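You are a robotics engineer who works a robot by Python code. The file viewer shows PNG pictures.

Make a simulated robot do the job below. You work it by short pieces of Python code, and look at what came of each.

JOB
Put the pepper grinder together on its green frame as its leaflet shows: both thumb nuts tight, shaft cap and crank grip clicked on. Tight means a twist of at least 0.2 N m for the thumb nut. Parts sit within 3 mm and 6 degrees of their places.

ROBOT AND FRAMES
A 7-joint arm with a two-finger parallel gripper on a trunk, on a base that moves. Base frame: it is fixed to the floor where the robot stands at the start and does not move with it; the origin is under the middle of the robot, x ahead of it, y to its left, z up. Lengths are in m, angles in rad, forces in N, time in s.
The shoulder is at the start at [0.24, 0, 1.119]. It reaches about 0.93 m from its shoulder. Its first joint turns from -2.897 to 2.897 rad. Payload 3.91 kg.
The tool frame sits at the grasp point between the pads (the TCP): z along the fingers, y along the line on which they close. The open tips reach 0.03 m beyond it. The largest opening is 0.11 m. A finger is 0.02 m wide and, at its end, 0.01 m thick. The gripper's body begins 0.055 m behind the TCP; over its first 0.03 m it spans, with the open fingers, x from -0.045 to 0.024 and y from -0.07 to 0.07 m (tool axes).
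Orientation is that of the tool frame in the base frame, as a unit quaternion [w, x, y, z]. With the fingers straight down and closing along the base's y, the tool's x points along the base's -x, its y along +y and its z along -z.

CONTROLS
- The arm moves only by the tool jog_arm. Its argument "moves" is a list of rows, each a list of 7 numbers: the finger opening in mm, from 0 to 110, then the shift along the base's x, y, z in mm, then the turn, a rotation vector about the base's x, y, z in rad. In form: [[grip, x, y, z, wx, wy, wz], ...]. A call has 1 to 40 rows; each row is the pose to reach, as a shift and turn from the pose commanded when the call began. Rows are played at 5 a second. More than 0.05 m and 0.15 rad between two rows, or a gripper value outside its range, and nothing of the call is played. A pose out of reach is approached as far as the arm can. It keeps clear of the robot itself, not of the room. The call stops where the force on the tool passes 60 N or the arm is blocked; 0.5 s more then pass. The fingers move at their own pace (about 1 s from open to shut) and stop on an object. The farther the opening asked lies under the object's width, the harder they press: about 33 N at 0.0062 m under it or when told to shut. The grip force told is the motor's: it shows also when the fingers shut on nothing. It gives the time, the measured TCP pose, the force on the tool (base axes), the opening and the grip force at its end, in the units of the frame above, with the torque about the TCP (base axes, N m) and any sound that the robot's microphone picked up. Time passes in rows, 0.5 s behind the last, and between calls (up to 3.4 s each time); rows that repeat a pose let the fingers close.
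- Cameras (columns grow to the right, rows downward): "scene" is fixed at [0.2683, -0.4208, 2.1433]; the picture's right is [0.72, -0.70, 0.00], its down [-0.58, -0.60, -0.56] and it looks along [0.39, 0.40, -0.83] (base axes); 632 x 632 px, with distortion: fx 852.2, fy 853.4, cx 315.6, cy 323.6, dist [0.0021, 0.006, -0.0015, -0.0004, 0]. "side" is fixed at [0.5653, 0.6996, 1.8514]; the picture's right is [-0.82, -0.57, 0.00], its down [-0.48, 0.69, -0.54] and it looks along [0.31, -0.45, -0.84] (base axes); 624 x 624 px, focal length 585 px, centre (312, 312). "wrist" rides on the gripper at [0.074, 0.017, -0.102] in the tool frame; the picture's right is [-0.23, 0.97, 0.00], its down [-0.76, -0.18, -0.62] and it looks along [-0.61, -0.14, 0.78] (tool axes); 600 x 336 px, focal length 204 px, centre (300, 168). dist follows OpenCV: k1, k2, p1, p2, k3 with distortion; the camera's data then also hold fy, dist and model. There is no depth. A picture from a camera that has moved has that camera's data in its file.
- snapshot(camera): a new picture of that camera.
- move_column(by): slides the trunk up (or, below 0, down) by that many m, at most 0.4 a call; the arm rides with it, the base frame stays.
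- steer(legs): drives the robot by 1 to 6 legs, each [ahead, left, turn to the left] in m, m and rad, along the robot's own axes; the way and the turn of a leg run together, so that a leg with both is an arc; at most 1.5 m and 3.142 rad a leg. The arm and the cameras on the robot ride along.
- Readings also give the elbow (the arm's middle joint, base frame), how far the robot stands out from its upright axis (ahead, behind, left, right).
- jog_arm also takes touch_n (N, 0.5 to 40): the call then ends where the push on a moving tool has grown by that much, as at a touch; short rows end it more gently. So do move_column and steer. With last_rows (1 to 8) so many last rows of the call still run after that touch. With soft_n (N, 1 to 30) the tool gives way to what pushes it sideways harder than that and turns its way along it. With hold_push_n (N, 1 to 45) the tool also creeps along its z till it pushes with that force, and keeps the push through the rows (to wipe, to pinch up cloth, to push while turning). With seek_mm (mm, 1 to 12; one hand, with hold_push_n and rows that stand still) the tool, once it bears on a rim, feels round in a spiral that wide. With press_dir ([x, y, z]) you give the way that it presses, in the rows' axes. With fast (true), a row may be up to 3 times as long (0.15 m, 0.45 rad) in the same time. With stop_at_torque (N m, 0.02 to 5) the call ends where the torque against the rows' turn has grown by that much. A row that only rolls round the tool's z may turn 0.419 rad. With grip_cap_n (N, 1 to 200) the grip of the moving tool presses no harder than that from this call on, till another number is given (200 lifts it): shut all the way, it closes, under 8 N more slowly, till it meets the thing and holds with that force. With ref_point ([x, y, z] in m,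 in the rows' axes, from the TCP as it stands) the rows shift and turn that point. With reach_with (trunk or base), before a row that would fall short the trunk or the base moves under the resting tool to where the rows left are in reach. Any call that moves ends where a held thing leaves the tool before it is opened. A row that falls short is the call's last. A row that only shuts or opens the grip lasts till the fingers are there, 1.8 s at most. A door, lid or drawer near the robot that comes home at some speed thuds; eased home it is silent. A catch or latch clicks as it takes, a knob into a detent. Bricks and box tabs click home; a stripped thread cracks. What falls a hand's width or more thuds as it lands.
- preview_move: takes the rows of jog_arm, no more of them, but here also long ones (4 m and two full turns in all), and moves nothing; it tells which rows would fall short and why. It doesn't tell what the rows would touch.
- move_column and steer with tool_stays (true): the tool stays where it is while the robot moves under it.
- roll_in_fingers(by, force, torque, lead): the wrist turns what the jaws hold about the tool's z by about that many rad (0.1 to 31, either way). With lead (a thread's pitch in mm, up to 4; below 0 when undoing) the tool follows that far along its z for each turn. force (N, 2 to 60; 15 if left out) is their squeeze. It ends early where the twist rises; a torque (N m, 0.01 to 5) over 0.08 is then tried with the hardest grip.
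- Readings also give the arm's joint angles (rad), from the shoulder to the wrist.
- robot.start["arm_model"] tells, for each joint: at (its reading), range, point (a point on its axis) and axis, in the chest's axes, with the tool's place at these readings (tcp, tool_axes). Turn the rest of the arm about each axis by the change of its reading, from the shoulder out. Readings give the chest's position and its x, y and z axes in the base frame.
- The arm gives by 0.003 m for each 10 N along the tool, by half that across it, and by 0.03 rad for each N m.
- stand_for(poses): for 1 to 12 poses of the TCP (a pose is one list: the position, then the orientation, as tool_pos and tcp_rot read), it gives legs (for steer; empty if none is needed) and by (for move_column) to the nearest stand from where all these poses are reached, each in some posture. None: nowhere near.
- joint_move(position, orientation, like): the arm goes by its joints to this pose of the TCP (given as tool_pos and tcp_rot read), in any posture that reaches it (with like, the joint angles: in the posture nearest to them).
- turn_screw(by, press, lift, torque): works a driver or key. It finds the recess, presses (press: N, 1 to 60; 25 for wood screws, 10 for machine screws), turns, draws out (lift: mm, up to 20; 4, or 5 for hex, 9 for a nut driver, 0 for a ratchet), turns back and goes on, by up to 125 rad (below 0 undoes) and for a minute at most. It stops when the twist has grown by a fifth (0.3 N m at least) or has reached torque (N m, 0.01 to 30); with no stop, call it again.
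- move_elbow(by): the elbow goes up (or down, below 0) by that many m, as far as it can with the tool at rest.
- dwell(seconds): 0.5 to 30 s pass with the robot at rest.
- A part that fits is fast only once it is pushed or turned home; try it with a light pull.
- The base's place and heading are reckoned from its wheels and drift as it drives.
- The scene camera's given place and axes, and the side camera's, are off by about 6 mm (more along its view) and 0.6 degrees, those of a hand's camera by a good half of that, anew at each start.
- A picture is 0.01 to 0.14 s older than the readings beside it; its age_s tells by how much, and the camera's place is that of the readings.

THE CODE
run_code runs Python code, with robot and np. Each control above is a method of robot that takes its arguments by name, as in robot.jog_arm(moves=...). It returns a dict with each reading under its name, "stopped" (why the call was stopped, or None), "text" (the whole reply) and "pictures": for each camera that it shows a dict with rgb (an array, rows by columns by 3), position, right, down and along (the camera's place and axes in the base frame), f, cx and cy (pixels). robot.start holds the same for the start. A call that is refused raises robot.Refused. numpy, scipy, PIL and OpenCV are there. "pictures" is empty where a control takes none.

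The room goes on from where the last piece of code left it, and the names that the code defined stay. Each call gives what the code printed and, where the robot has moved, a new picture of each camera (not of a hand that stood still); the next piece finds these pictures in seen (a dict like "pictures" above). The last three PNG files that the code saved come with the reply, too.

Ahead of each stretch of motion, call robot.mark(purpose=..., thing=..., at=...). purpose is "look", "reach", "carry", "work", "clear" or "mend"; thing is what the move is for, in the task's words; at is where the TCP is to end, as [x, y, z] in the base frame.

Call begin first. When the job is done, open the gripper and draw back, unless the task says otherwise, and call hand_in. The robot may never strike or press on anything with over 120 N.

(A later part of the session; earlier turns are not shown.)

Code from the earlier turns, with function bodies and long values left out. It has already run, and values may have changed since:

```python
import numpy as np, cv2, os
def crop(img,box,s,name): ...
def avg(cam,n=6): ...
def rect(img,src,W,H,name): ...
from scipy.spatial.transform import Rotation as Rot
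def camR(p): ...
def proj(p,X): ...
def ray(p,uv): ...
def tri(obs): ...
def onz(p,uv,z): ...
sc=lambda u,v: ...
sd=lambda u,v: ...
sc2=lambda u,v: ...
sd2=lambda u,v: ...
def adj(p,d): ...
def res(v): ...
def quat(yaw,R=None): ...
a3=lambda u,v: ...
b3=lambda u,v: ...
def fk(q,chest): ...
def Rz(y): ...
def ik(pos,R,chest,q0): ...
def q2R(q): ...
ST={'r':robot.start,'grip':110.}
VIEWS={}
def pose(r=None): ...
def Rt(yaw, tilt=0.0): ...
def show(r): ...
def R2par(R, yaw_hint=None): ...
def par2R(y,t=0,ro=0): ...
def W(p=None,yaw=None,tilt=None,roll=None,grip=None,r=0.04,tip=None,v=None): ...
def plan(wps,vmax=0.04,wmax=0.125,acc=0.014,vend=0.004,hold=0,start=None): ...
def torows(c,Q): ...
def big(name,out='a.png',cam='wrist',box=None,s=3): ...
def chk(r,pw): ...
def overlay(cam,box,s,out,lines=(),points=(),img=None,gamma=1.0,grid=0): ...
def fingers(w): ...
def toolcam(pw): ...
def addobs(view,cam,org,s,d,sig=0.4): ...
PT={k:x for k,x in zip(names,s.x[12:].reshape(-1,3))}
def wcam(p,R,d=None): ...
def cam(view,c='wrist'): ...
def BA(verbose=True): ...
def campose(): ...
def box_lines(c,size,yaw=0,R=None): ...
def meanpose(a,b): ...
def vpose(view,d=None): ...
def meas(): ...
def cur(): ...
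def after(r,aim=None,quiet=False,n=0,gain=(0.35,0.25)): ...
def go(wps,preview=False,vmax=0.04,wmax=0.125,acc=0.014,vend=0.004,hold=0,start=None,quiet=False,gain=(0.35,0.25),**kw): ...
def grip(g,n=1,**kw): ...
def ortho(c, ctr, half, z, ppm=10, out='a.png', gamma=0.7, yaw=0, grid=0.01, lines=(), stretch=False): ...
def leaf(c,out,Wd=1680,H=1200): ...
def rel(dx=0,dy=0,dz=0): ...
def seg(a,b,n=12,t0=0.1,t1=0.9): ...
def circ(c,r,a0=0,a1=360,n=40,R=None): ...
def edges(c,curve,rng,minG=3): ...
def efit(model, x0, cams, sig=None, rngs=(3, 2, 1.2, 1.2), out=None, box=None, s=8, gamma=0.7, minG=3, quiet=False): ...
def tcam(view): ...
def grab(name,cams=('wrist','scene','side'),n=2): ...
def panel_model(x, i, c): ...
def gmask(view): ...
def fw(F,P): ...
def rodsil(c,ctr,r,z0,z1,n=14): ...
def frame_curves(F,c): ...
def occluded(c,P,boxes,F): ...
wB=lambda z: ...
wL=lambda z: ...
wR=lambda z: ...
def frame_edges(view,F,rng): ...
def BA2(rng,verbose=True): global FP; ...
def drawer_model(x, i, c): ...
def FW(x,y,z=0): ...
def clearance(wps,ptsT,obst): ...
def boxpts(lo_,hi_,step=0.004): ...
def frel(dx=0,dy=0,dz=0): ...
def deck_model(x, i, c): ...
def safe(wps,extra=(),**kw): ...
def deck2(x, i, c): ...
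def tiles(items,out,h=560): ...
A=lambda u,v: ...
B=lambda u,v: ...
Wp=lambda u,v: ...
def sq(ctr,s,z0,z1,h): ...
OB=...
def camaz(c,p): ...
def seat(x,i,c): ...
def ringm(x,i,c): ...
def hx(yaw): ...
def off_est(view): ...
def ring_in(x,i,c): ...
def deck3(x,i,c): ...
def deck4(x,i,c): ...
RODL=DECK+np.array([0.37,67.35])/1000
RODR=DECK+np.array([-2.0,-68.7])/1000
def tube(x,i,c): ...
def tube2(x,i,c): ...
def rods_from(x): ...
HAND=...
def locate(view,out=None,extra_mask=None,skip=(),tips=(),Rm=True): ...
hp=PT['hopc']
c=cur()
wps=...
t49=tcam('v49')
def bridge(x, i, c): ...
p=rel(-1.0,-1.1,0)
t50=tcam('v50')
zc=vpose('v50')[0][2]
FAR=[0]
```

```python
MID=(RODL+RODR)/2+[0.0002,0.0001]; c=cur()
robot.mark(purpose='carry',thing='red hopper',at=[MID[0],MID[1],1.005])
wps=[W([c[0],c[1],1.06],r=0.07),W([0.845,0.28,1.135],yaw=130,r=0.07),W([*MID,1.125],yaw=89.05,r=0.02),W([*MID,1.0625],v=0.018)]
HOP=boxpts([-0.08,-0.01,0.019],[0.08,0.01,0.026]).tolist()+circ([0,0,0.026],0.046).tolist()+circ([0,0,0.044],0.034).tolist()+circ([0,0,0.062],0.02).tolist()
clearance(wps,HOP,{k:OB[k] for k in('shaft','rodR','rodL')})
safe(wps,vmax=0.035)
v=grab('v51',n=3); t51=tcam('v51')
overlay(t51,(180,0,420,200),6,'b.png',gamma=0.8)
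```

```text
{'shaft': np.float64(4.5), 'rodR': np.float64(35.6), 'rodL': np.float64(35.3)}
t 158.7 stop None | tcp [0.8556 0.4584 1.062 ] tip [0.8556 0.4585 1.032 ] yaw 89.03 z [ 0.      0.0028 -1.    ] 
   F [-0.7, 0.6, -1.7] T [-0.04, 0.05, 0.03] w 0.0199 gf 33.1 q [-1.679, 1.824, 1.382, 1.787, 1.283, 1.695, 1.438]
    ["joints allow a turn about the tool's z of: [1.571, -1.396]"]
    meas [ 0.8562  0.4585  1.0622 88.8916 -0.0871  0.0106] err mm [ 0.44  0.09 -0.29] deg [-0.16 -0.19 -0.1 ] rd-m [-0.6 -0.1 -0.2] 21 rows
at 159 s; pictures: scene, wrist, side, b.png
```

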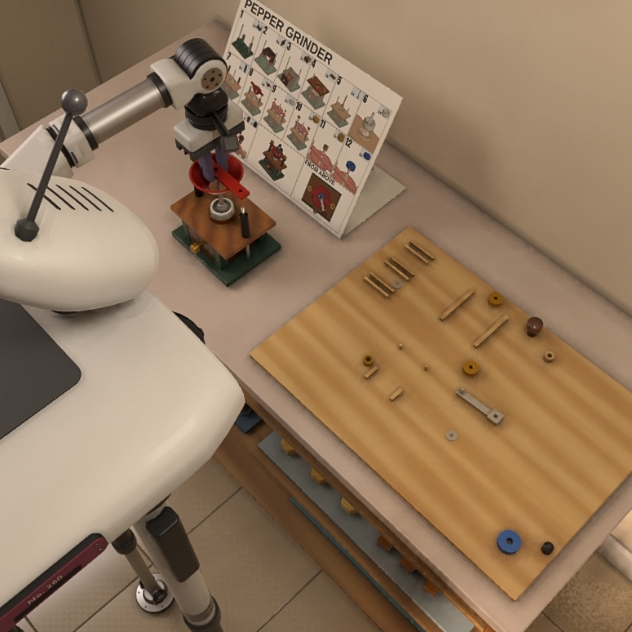

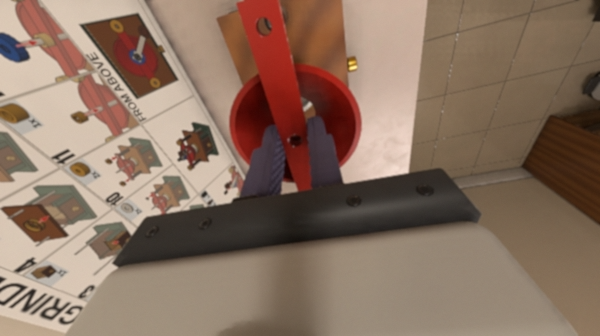

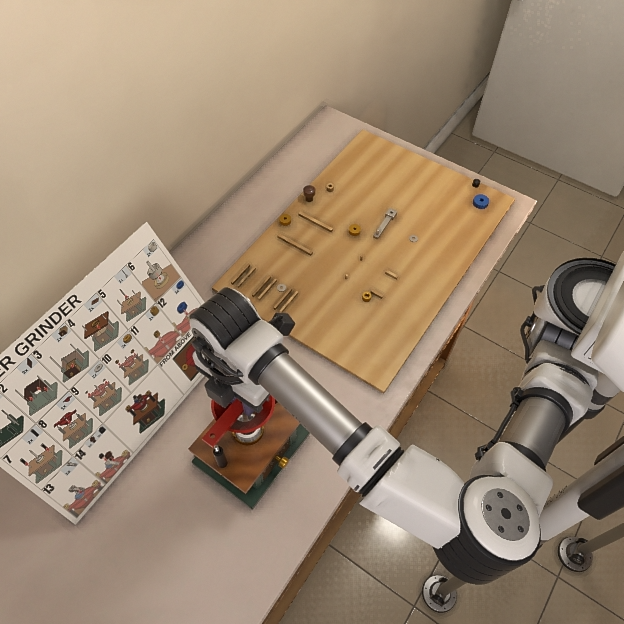

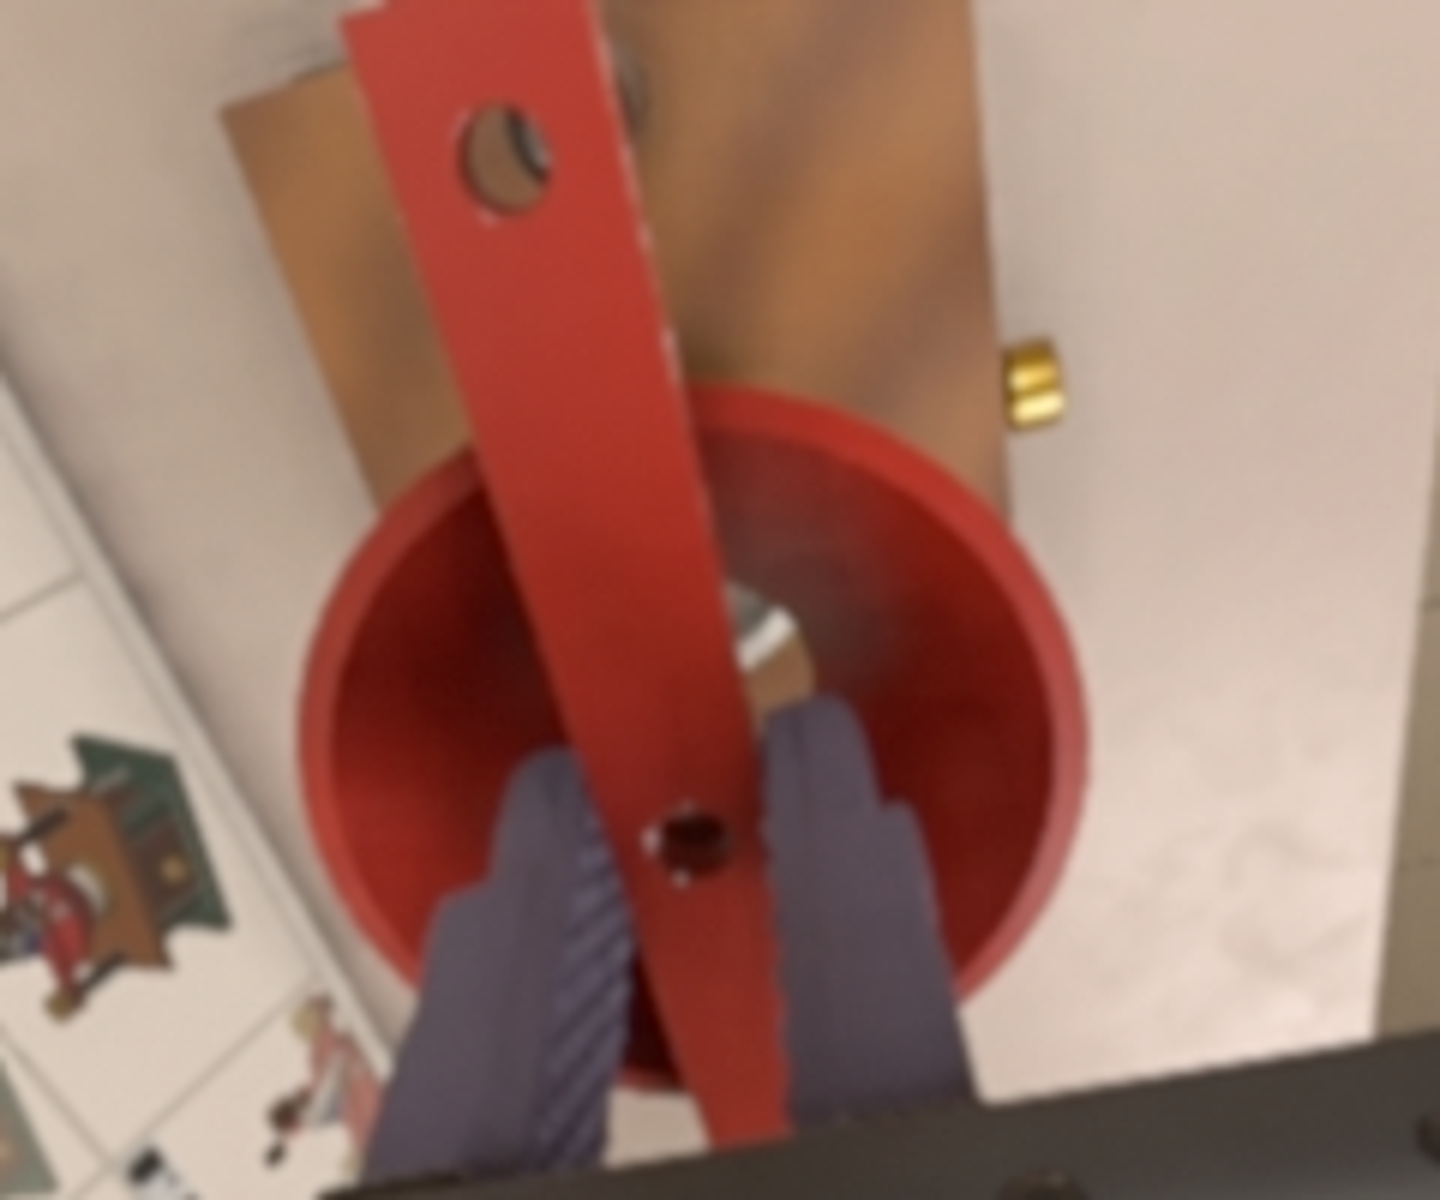

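```python
def redmask(view):
    g=VIEWS[view]['wrist']['rgb'].astype(float); m=(g[...,0]>2.0*g[...,1]+5)
    return cv2.dilate(m.astype(np.uint8),np.ones((7,7),np.uint8))>0
xd=locate('v51','a.png',extra_mask=redmask('v51')); rl,rr=rods_from(xd); print(rl,rr,(rl+rr)/2)
FAR=[1]
xb=efit(bridge,[0,0,-19.2,-91,0,80,10,3.85,4.6],[t51],[1,1,.7,.5,.3,.2,.2,.1,.5],rngs=(2,1.2,1),out='b.png',s=5)
u=np.array([np.cos(np.radians(xb[3])),np.sin(np.radians(xb[3]))]); print('near hole',xb[:2]+68*u,'far',xb[:2]-68*u, cur())
```

```text
fit [   1.2783    1.0528 -140.1018   -0.8833] +- [0.1361 0.2053 0.2805 0.1687] rms px 0.24
[ 1.5228 68.4033] [ -0.5937 -67.6508] [0.4645 0.3763]
fit [ -0.2275  -0.0648 -19.1238 -91.2111   0.0186  79.7835  10.2797   3.9401   4.3096] +- [0.0934 0.0579 0.206  0.1094 0.2988 0.1441 0.0592 0.053  0.0735] rms px 0.32
near hole [ -1.6647 -68.0496] far [ 1.2098 67.92  ] [ 0.8559  0.4585  1.0624 89.0104  0.0573  0.0832  0.    ]
at 159 s; pictures: a.png, b.png
```

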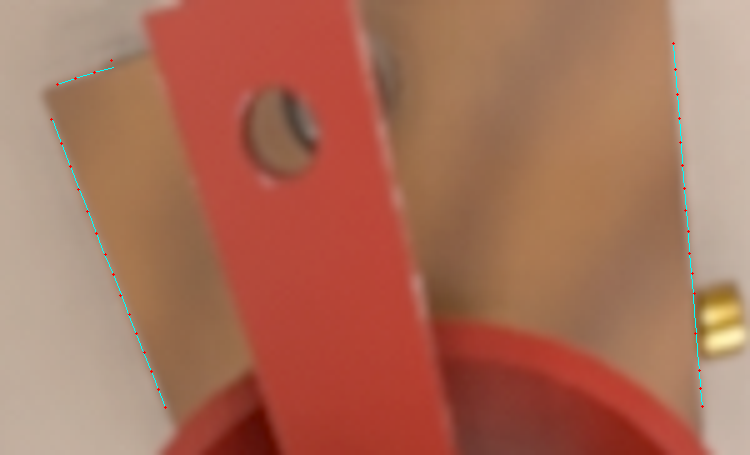

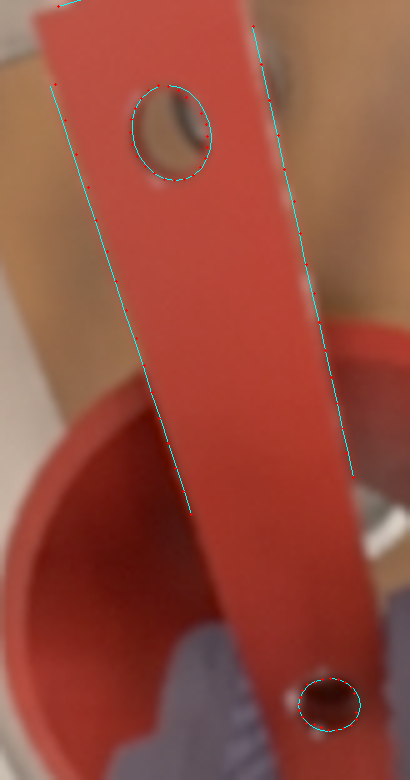

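```python
c=cur()
go([W(rel(0.8,0.45,-1.5),yaw=c[3]+0.15,r=0.001),W(rel(0.8,0.45,-33))],vmax=0.004,vend=0.003,touch_n=3)
v=grab('v52',n=3); t52=tcam('v52')
xd=locate('v52',extra_mask=redmask('v52')); rl,rr=rods_from(xd); print(rl,rr,(rl+rr)/2)
FAR=[0]
xb=efit(bridge,[-0.2,0,-19.2,cur()[3]-180.1,0,79.8,10.2,3.9,4.6],[t52],[1,1,.2,.3,.3,.2,.2,.1,.5],rngs=(2,1.2,1))
u=np.array([np.cos(np.radians(xb[3])),np.sin(np.radians(xb[3]))]); print('near hole',xb[:2]+68*u,'far',xb[:2]-68*u)
overlay(t52,(220,0,380,200),6,'b.png',gamma=0.8)
ortho(t52,rr/1000,0.009,(xd[2]+78.4)/1000,50,'a.png',grid=0.001,gamma=0.8)
```

```text
t 161.0 stop None | tcp [0.8587 0.4591 1.0302] tip [0.8587 0.4592 1.0002] yaw 89.03 z [ 0.      0.0028 -1.    ] 
   F [0.2, -1.1, -1.5] T [0.02, 0.01, 0.02] w 0.0199 gf 33.0 q [-1.679, 1.782, 1.431, 1.815, 1.332, 1.651, 1.429]
    ["joints allow a turn about the tool's z of: [1.571, -1.92]"]
    meas [ 0.8582  0.459   1.0292 88.9006 -0.1292 -0.0056] err mm [ 1.5   0.09 -0.24] deg [-0.26 -0.19 -0.09] rd-m [0.5 0.1 1. ] 9 rows
fit [  -0.2002    0.3845 -106.8476   -0.81  ] +- [0.0909 0.1987 0.2178 0.1127] rms px 0.39
[-0.0418 67.7353] [ -1.9844 -68.3215] [-1.0131 -0.2931]
fit [ -0.2738   0.0204 -19.1979 -91.0241   0.0105  79.8292  10.2686   3.733    4.6   ] +- [0.144  0.0699 0.1989 0.1451 0.2896 0.1152 0.0506 0.0616 0.5   ] rms px 0.34
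near hole [ -1.4892 -67.9687] far [ 0.9415 68.0095]
at 161 s; pictures: scene, wrist, side, b.png, a.png
```

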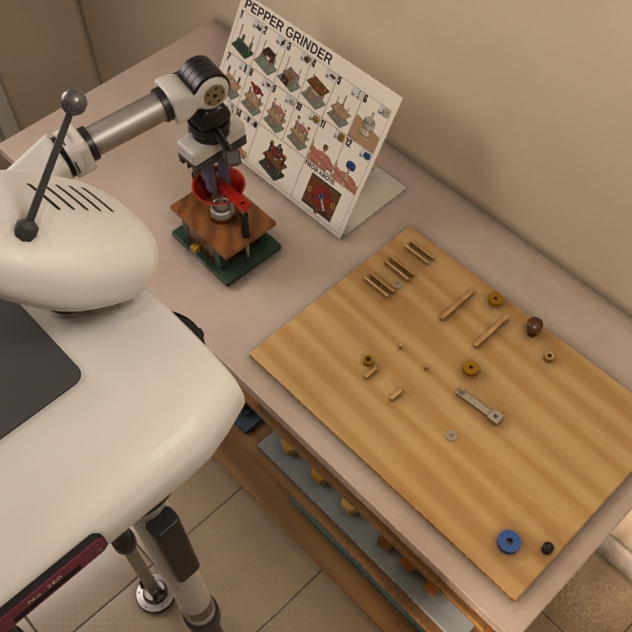

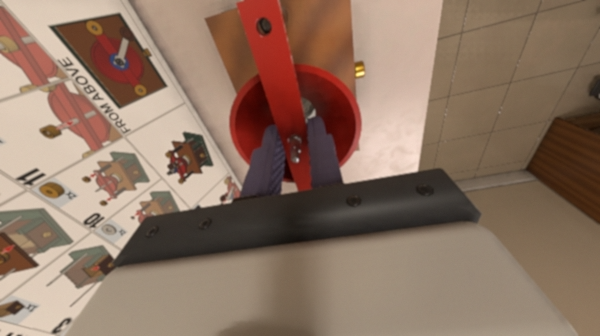

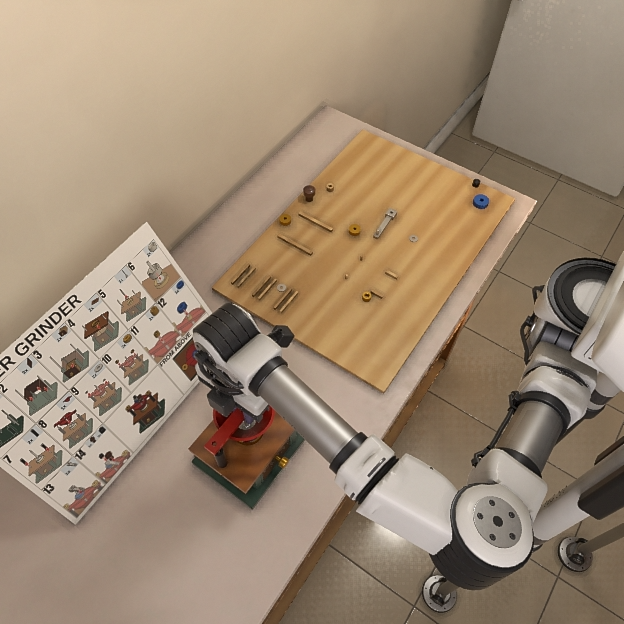

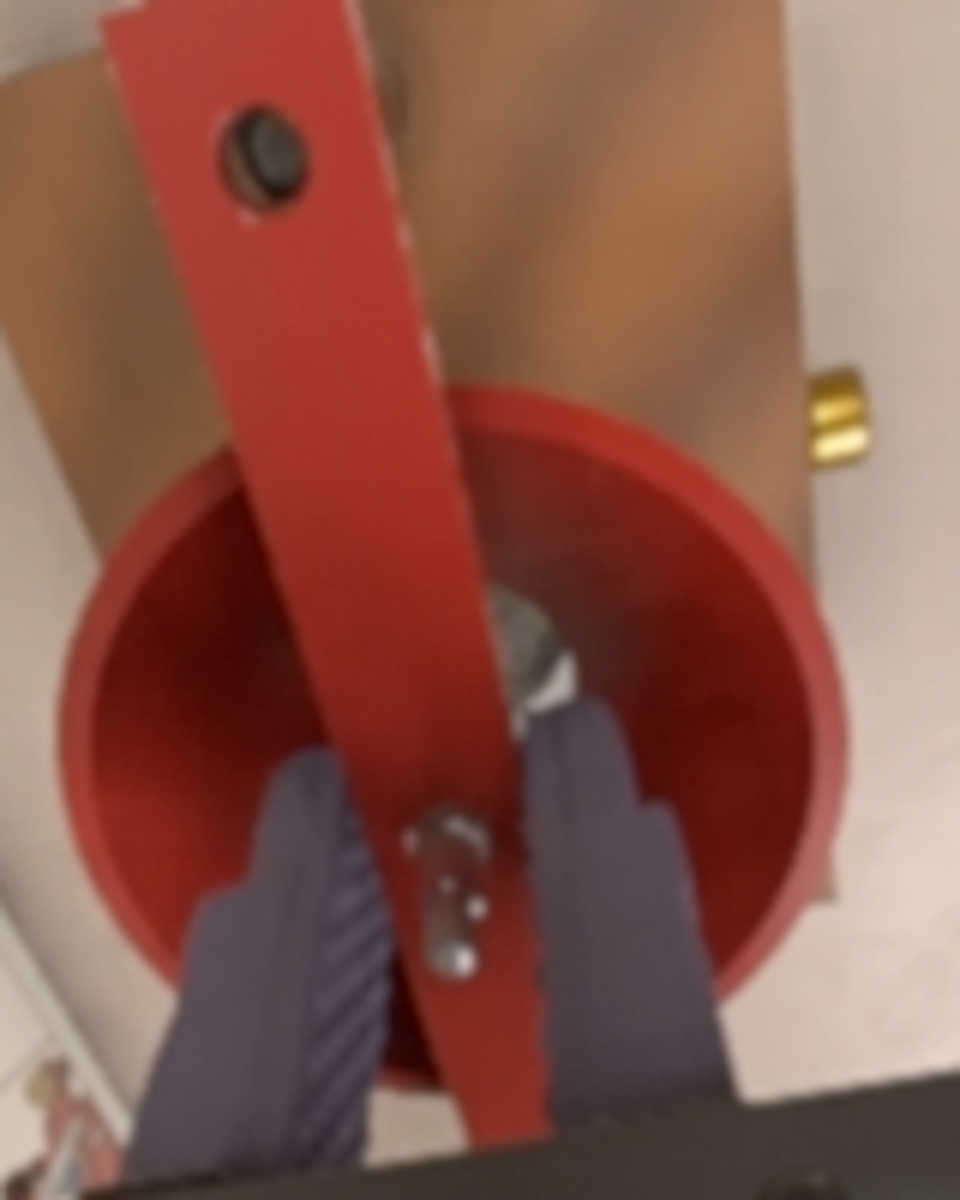

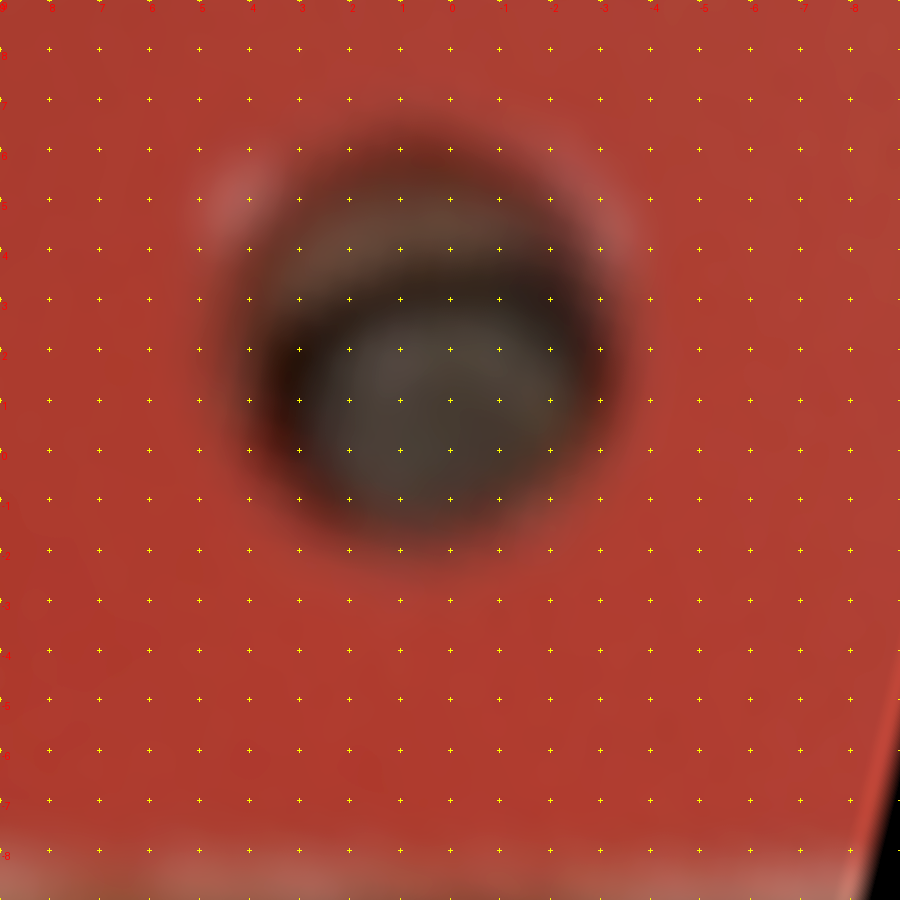

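```python
c=cur()
go([W(rel(-0.7,-0.3,-1),yaw=c[3]+0.15,r=0.0005),W(rel(-0.7,-0.3,-28))],vmax=0.003,vend=0.002,touch_n=4)
v=grab('v53',n=3); t53=tcam('v53')
overlay(t53,(220,0,380,200),6,'b.png',gamma=0.8)
tiles([(cam('v53','scene'),FW(0,0,0.96),45),(cam('v53','side'),FW(0,0,0.96),50)],'a.png',800)
```

```text
t 163.0 stop stopped in row 8: the force on the tool changed by as much as was asked; the commanded pose now lies on the row's line, as far along as the tool got | tcp [0.8567 0.4586 1.0144] tip [0.8567 0.4585 0.9844] yaw 89.35 z [-0.     -0.0028 -1.    ] 
   F [-0.4, -0.4, -2.8] T [0.0, -0.03, 0.0] w 0.0199 gf 32.5 q [-1.684, 1.763, 1.454, 1.827, 1.351, 1.632, 1.419]
    ["joints allow a turn about the tool's z of: [1.571, -2.269]", "stopped in row 8: the force on the tool changed by as much as was asked; the commanded pose now lies on the row's line, as far along as the tool got"]
    meas [ 0.8564  0.4588  1.0146 89.3246  0.1755  0.0388] err mm [-0.14  0.14 13.27] deg [ 0.08  0.16 -0.02] rd-m [ 0.3 -0.2 -0.2] 10 rows
(175, 156, 265, 246) 8
(197, 371, 297, 471) 8
at 163 s; pictures: scene, wrist, side, b.png, a.png
```

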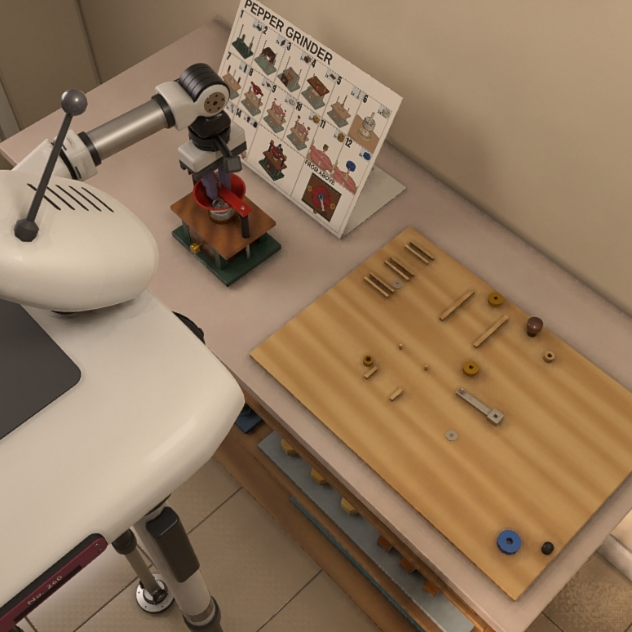

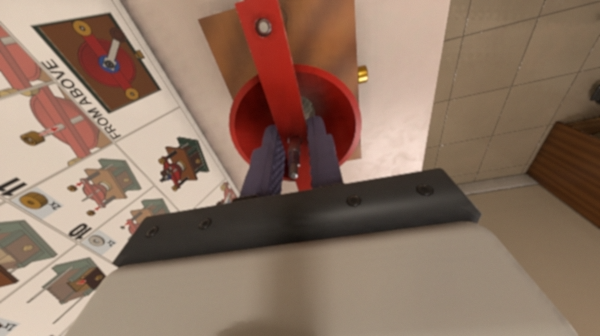

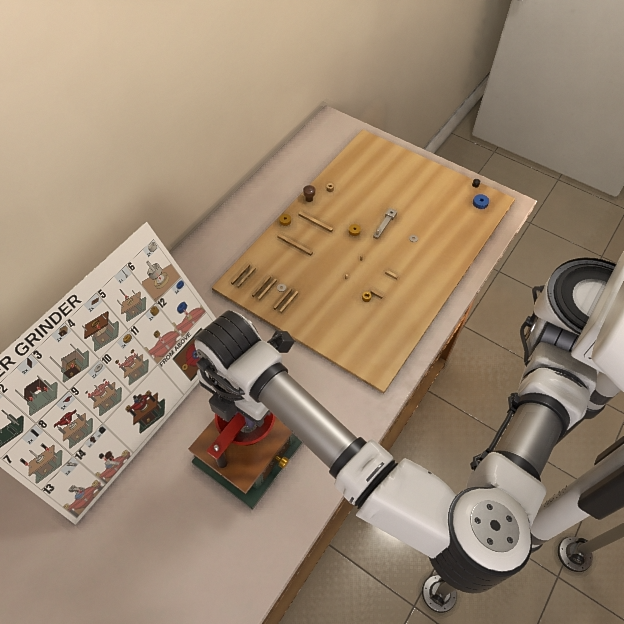

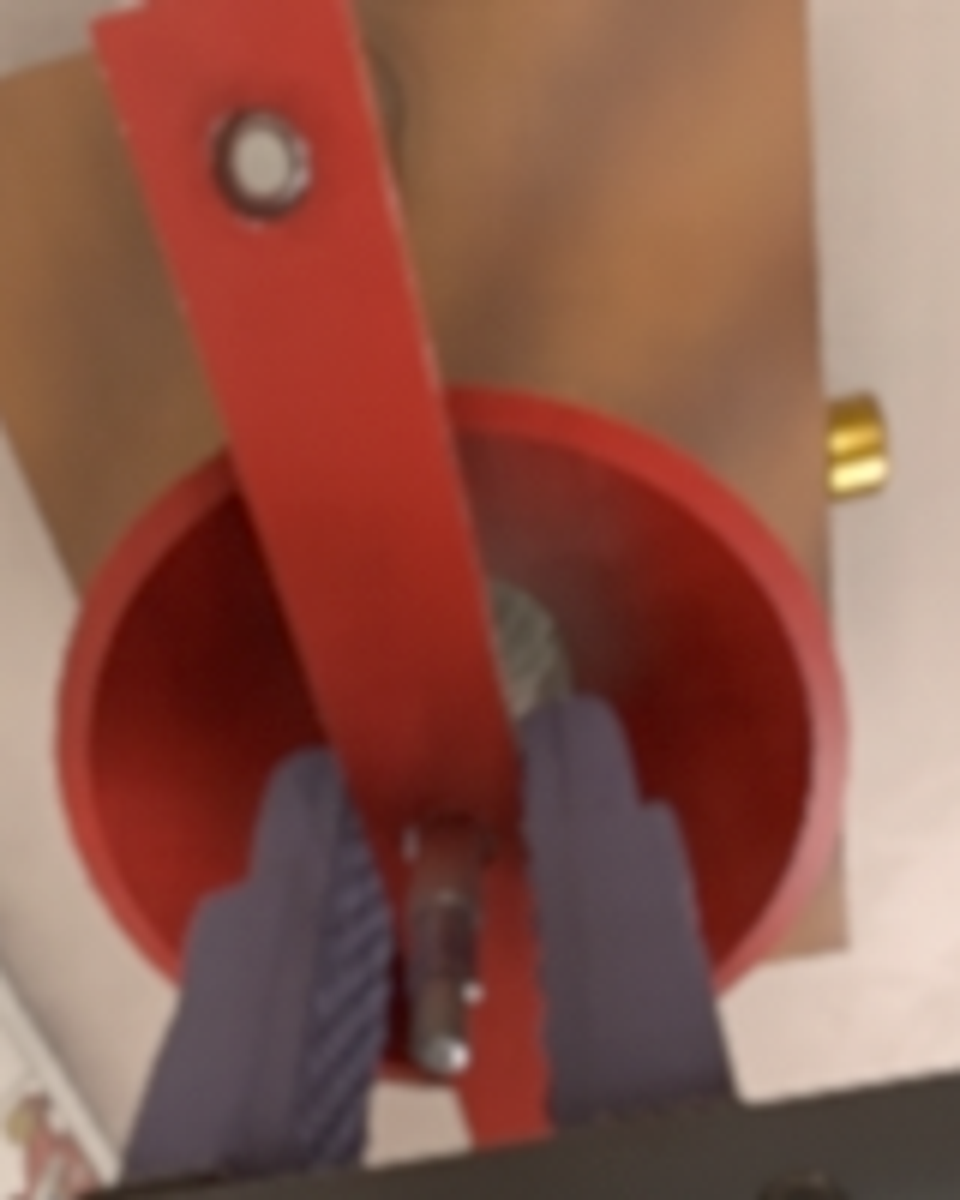

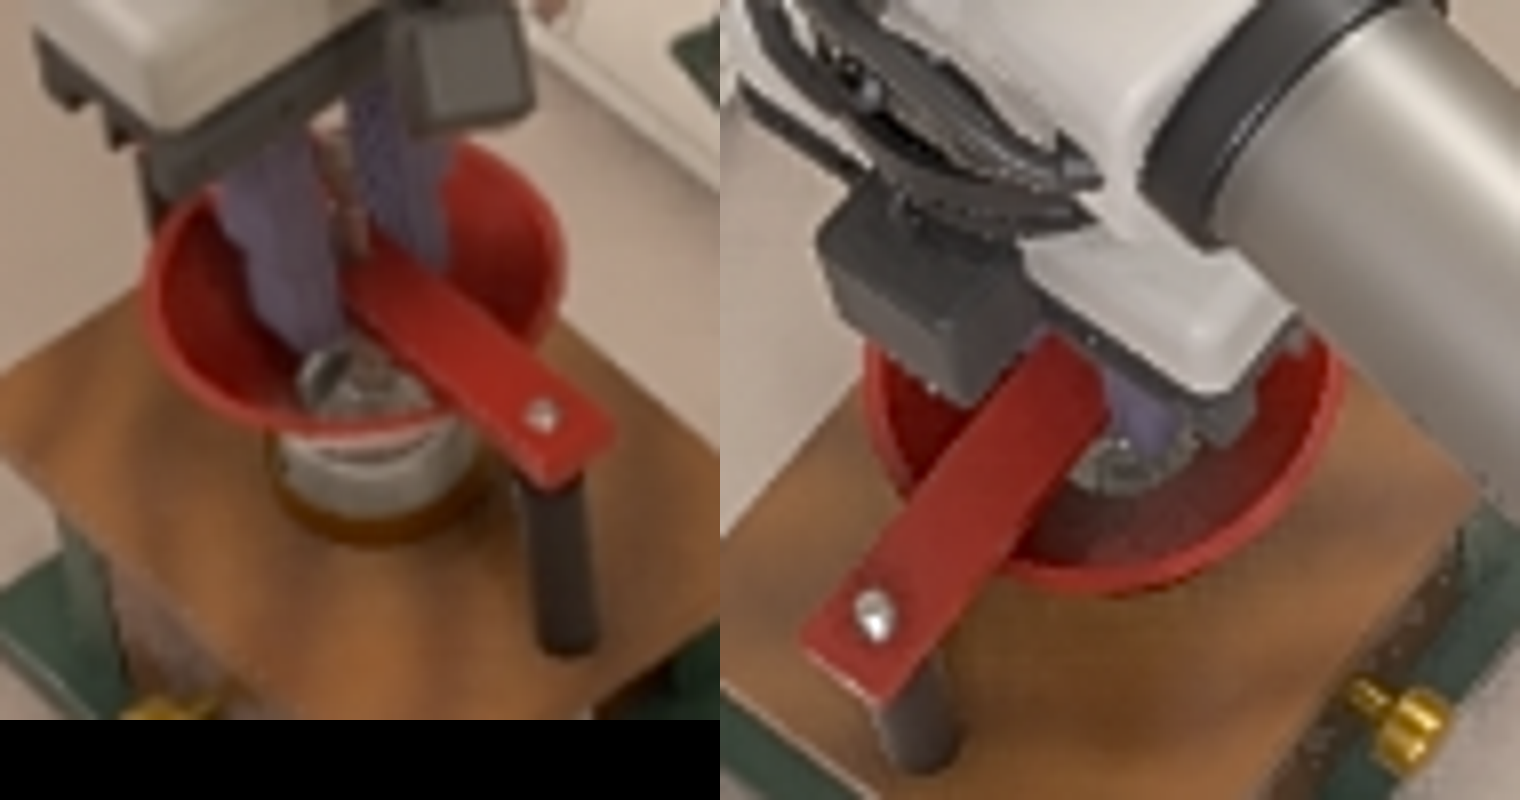

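```python
xd=locate('v53',extra_mask=redmask('v53')); rl,rr=rods_from(xd); print('rods by deck',rl,rr)
def bridge2(x,i,c):
    R=Rz(np.radians(x[3]))@Rot.from_rotvec([0,np.radians(x[4]),0]).as_matrix(); o=x[:3]/1000; P=lambda a,b,z=0:o+R@np.array([a,b,z])/1000; l,w=79.8,10.25
    return [seg(P(l,-w),P(l,w),8,.15,.85),seg(P(15,w),P(l,w),24),seg(P(15,-w),P(l,-w),24),circ(P(0,0,-x[5]),x[6]/1000,25,125,16,R=R),circ(P(0,0,-x[5]),x[6]/1000,-125,-25,16,R=R)]
for vn in('v52','v53'):
    xb=efit(bridge2,[-0.2,0,-19.2,VIEWS[vn]['est'][3]-180.1,0,5.5,46],[tcam(vn)],[1,1,.5,.5,1.5,1.5,1],rngs=(2.5,1.2,1),out='b.png',s=5)
    u=np.array([np.cos(np.radians(xb[3])),np.sin(np.radians(xb[3]))]); print(vn,'near hole',xb[:2]+68*u,'far',xb[:2]-68*u,'near z',xb[2]-68*np.sin(np.radians(xb[4])))
xt=efit(lambda x,i,c:[circ(np.r_[x[:2],xd[2]+78.4]/1000,x[2]/1000,n=20)],[*rr,2.1],[t53],[1,1,.3],rngs=(1.2,1))
ortho(t53,rr/1000,0.009,-0.0185,50,'a.png',grid=0.001,gamma=0.8)
```

```text
fit [  0.1894   0.5857 -91.8543  -0.9309] +- [0.0658 0.0848 0.1558 0.0711] rms px 0.29
rods by deck [ 0.4899 67.9361] [ -1.7398 -68.1163]
fit [  0.0194  -0.0029 -19.3806 -91.4106  -0.1853   8.1028  47.6778] +- [0.0625 0.1281 0.3434 0.0912 0.3898 0.4562 0.0939] rms px 0.30
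v52 near hole [ -1.6545 -67.9823] far [ 1.6933 67.9765] near z -19.1606938789964
fit [ -0.0736   0.0736 -19.1732 -91.0787  -2.5763   8.0824  47.6782] +- [0.0717 0.1257 0.3211 0.0855 0.3915 0.4121 0.0919] rms px 0.25
v53 near hole [ -1.3537 -67.9143] far [ 1.2066 68.0616] near z -16.11663929242966
fit [ -1.6735 -68.2307   2.0843] +- [0.0501 0.0466 0.0342] rms px 0.11
at 163 s; pictures: b.png, a.png
```

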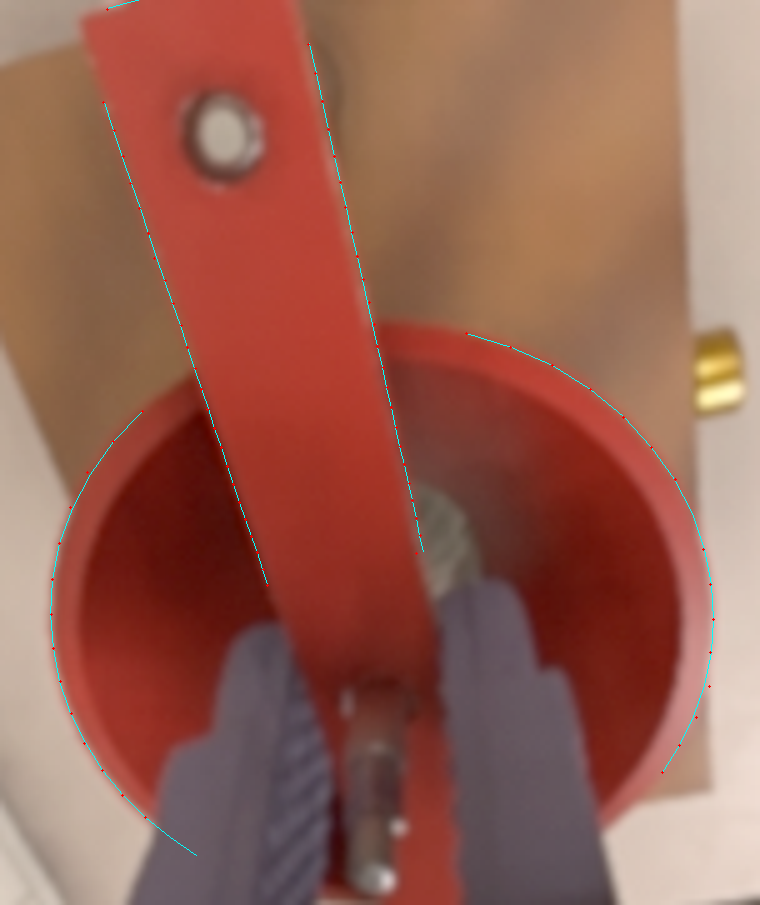

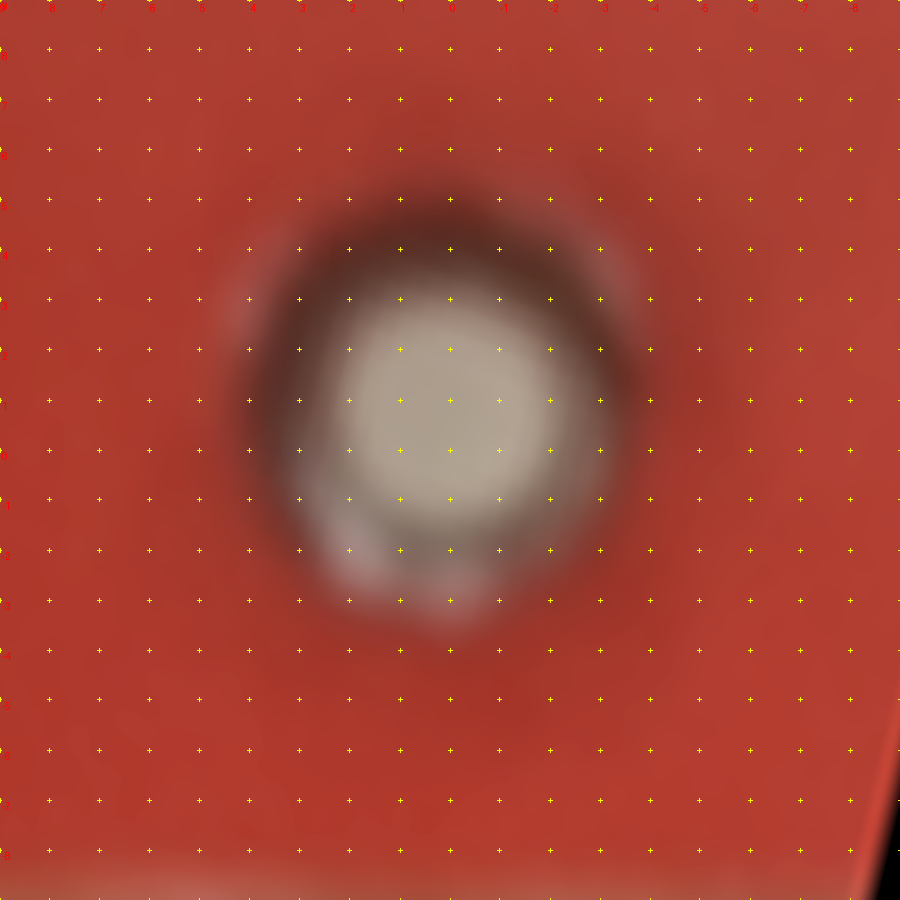

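```python
robot.mark(purpose='mend',thing='red hopper (centre and level its bridge)',at=list(rel(-0.5,-1.2,-7.4)))
c=cur(); piv=c[:3]+0.023*par2R(*c[3:6])[:,2]+np.array([-0.55,-0.2,0])/1000
def about(piv,d,yaw,tilt,roll): return np.array(piv)-d*par2R(yaw,tilt,roll)[:,2]
go([W(about(piv,0.023,*c[3:6]))],vmax=0.002,quiet=True)
go([W(about(piv-[0,0,0.006],0.023,c[3],c[4]-2.4,c[5]),tilt=c[4]-2.4,r=0.0005),W(about(piv-[0,0,0.0105],0.023,c[3],c[4]-2.4,c[5]))],vmax=0.002,vend=0.0015,wmax=0.02,touch_n=4)
v=grab('v54',n=3); t54=tcam('v54')
xb=efit(bridge2,[-0.1,1,-19.2,VIEWS['v54']['est'][3]-180.1,0,8.1,47.7],[t54],[1,1,.5,.5,1.5,.3,.3],rngs=(2.5,1.2,1),out='b.png',s=5)
tiles([(cam('v54','scene'),FW(0,0,0.96),45),(cam('v54','side'),FW(0,0,0.96),50)],'a.png',800)
```

```text
t 165.4 stop stopped in row 6: the force on the tool changed by as much as was asked; the commanded pose now lies on the row's line, as far along as the tool got | tcp [0.8569 0.4584 1.0077] tip [0.8569 0.4594 0.9777] yaw 89.35 z [-0.0012  0.0325 -0.9995] 
   F [0.3, -0.5, 0.0] T [-0.1, -0.01, 0.02] w 0.0199 gf 33.0 q [-1.686, 1.766, 1.471, 1.857, 1.388, 1.616, 1.396]
    ["joints allow a turn about the tool's z of: [1.571, -2.618]", "stopped in row 6: the force on the tool changed by as much as was asked; the commanded pose now lies on the row's line, as far along as the tool got"]
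    meas [ 0.8562  0.4577  1.0068 89.4165 -1.8969 -0.05  ] err mm [0.38 0.05 2.7 ] deg [ 0.11  0.33 -0.1 ] rd-m [0.7 0.7 0.9] 6 rows
fit [ -0.1495   0.4739 -18.9679 -90.8891  -0.3405   7.9349  47.5165] +- [0.0702 0.1054 0.3095 0.0866 0.3976 0.3316 0.0862] rms px 0.23
(175, 156, 265, 246) 8
(197, 371, 297, 471) 8
at 165 s; pictures: scene, wrist, side, b.png, a.png
```

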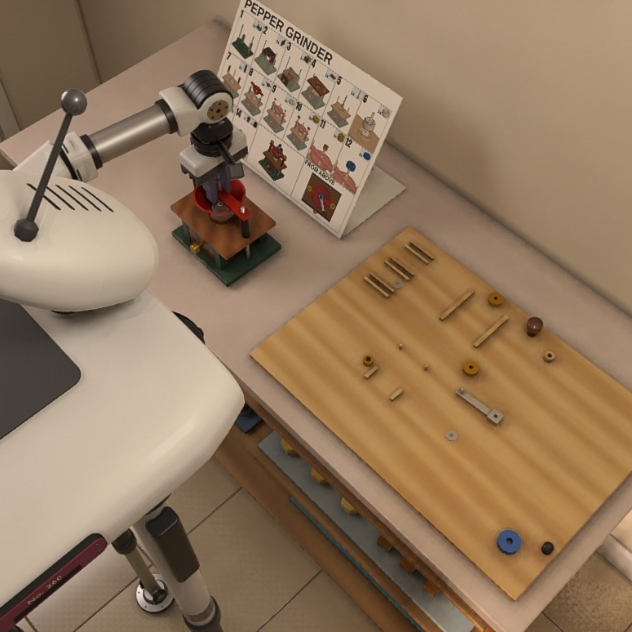

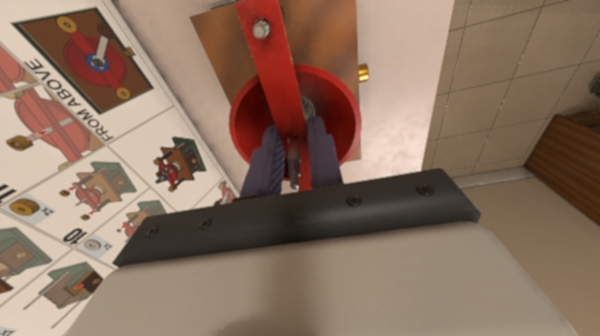

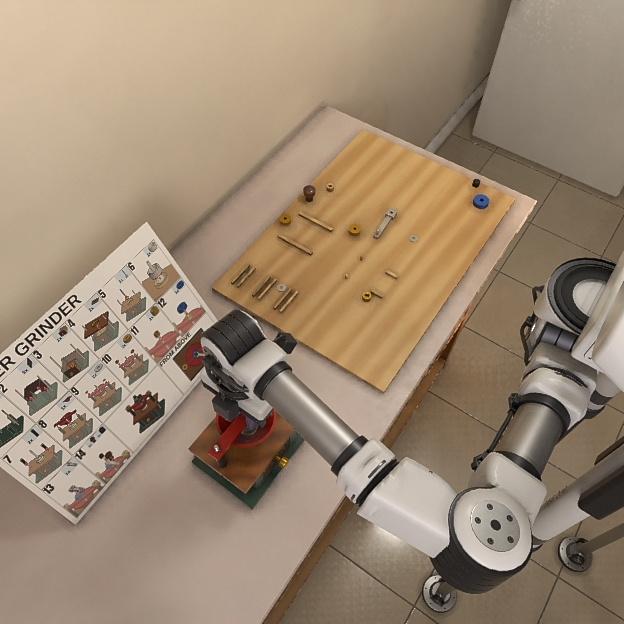

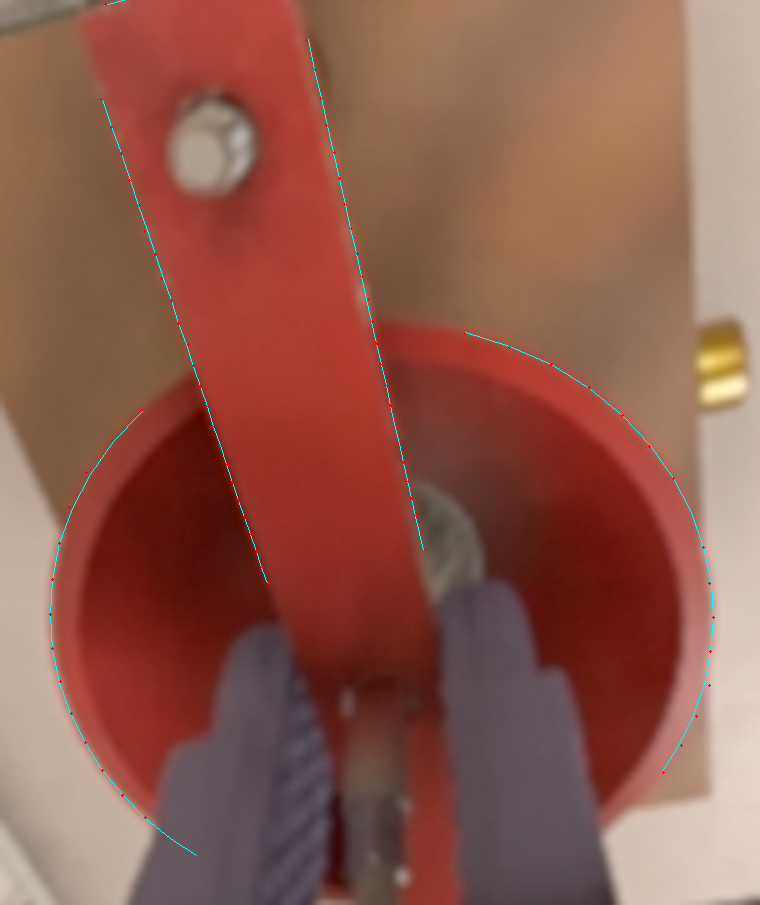

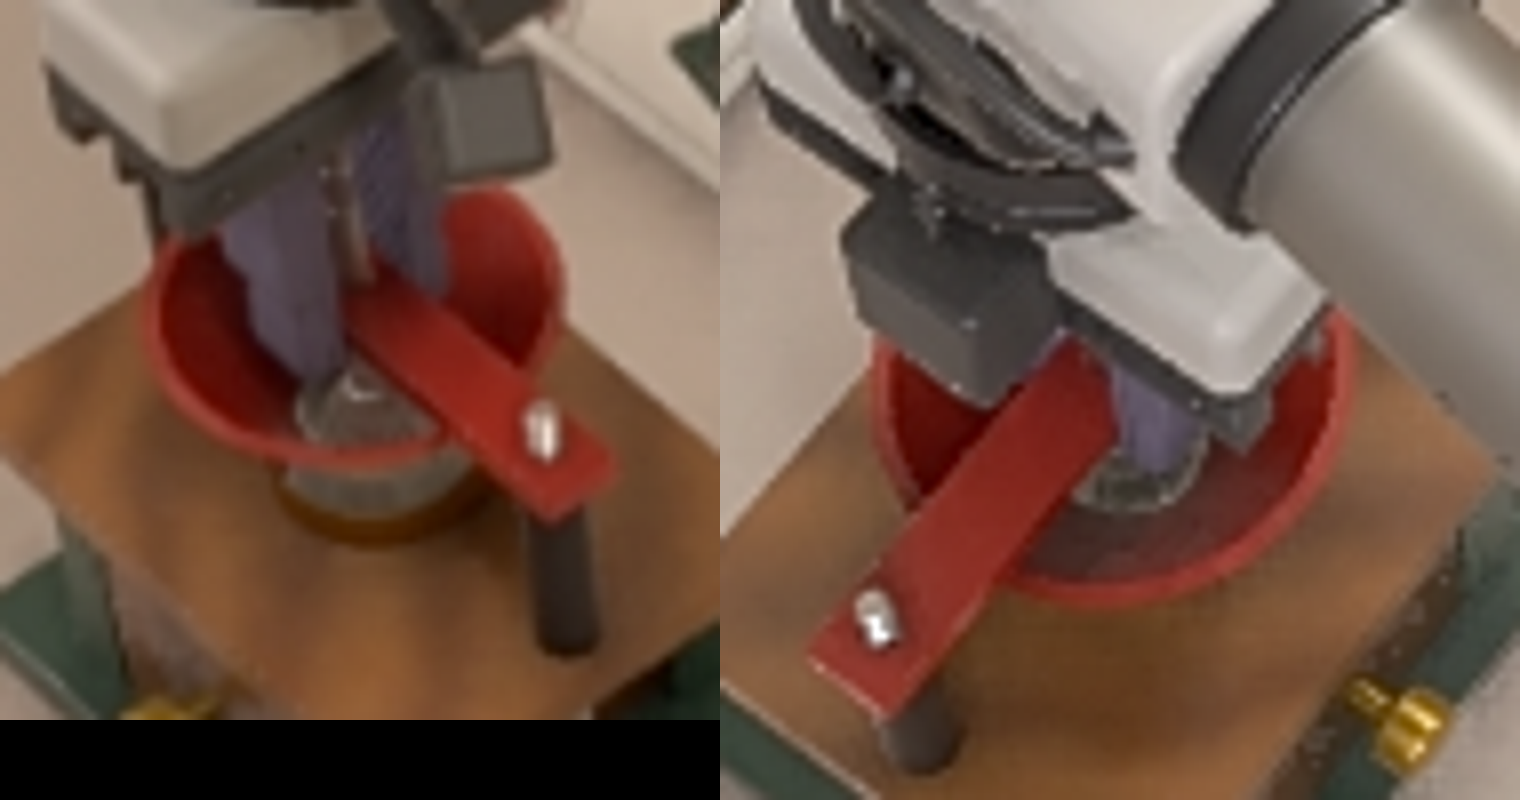

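```python
robot.mark(purpose='clear',thing='red hopper',at=[0.856,0.458,1.09])
grip(32); v=grab('v55')
w1=PT['washer1']; c=cur()
robot.mark(purpose='reach',thing='first washer',at=[w1[0],w1[1],0.883])
wps=[W([c[0],c[1],1.10],r=0.025,tilt=0,roll=0),W([0.86,0.25,1.09],r=0.1),W([w1[0],w1[1],0.98],yaw=89,grip=30,r=0.05),W([w1[0],w1[1],0.893],v=0.022)]
OB['bridge']=([0.844,0.378,0.9],[0.868,0.54,0.988]); OB['bowl']=([0.808,0.41,0.9],[0.905,0.507,0.98])
safe(wps,vmax=0.045); print(ST['r']['elbow'])
v=grab('v56',n=3); t56=tcam('v56'); zc=vpose('v56')[0][2]
def washer(x,i,c):
    o=x[:3]/1000; return [circ(o,x[3]/1000,n=40),circ(o,x[4]/1000,n=24)]
xw=efit(washer,[0,0,(0.8515-zc)*1000,9,3.2],[t56],[2,2,.3,1,.7],rngs=(3,2,1.2,1),out='a.png',s=16)
```

```text
t 165.9 stop None | tcp [0.8569 0.4584 1.0076] tip [0.8569 0.4594 0.9776] yaw 89.35 z [-0.0012  0.0325 -0.9995] 
   F [-0.2, -0.1, -0.3] T [-0.01, 0.01, 0.0] w 0.0317 gf 0.1 q [-1.686, 1.766, 1.471, 1.857, 1.388, 1.616, 1.396]
    ['mean force: [0.26, 0.32, 0.05]', "joints allow a turn about the tool's z of: [1.571, -2.618]"]
    meas [ 0.8562  0.4576  1.0067 89.4165 -1.9009 -0.0495] err mm [ 0.   -0.04 -0.09] deg [-0. -0.  0.] rd-m [0.7 0.8 0.9] 0 rows
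t 170.6 stop None | tcp [ 0.8539 -0.1194  0.8927] tip [ 0.8541 -0.1191  0.8627] yaw 89.03 z [ 0.0057  0.0084 -0.9999] 
   F [0.1, -1.2, 0.4] T [0.01, 0.01, 0.03] w 0.0298 gf 0.0 q [-0.386, 1.775, 1.747, 2.056, 1.473, 1.33, -0.052]
    ["joints allow a turn about the tool's z of: [2.967, -2.967]"]
    meas [ 0.8535 -0.1193  0.8925 88.9608 -0.4723  0.2999] err mm [-1.09  1.05 -0.46] deg [-0.04 -0.47  0.3 ] rd-m [ 0.4 -0.1  0.2] 21 rows
[0.8426, 0.2285, 1.1839]
fit [  0.0943  -0.6115 -41.0429   9.4086   3.1665] +- [0.07   0.156  0.2993 0.0533 0.0568] rms px 0.13
at 171 s; pictures: scene, wrist, side, a.png
```

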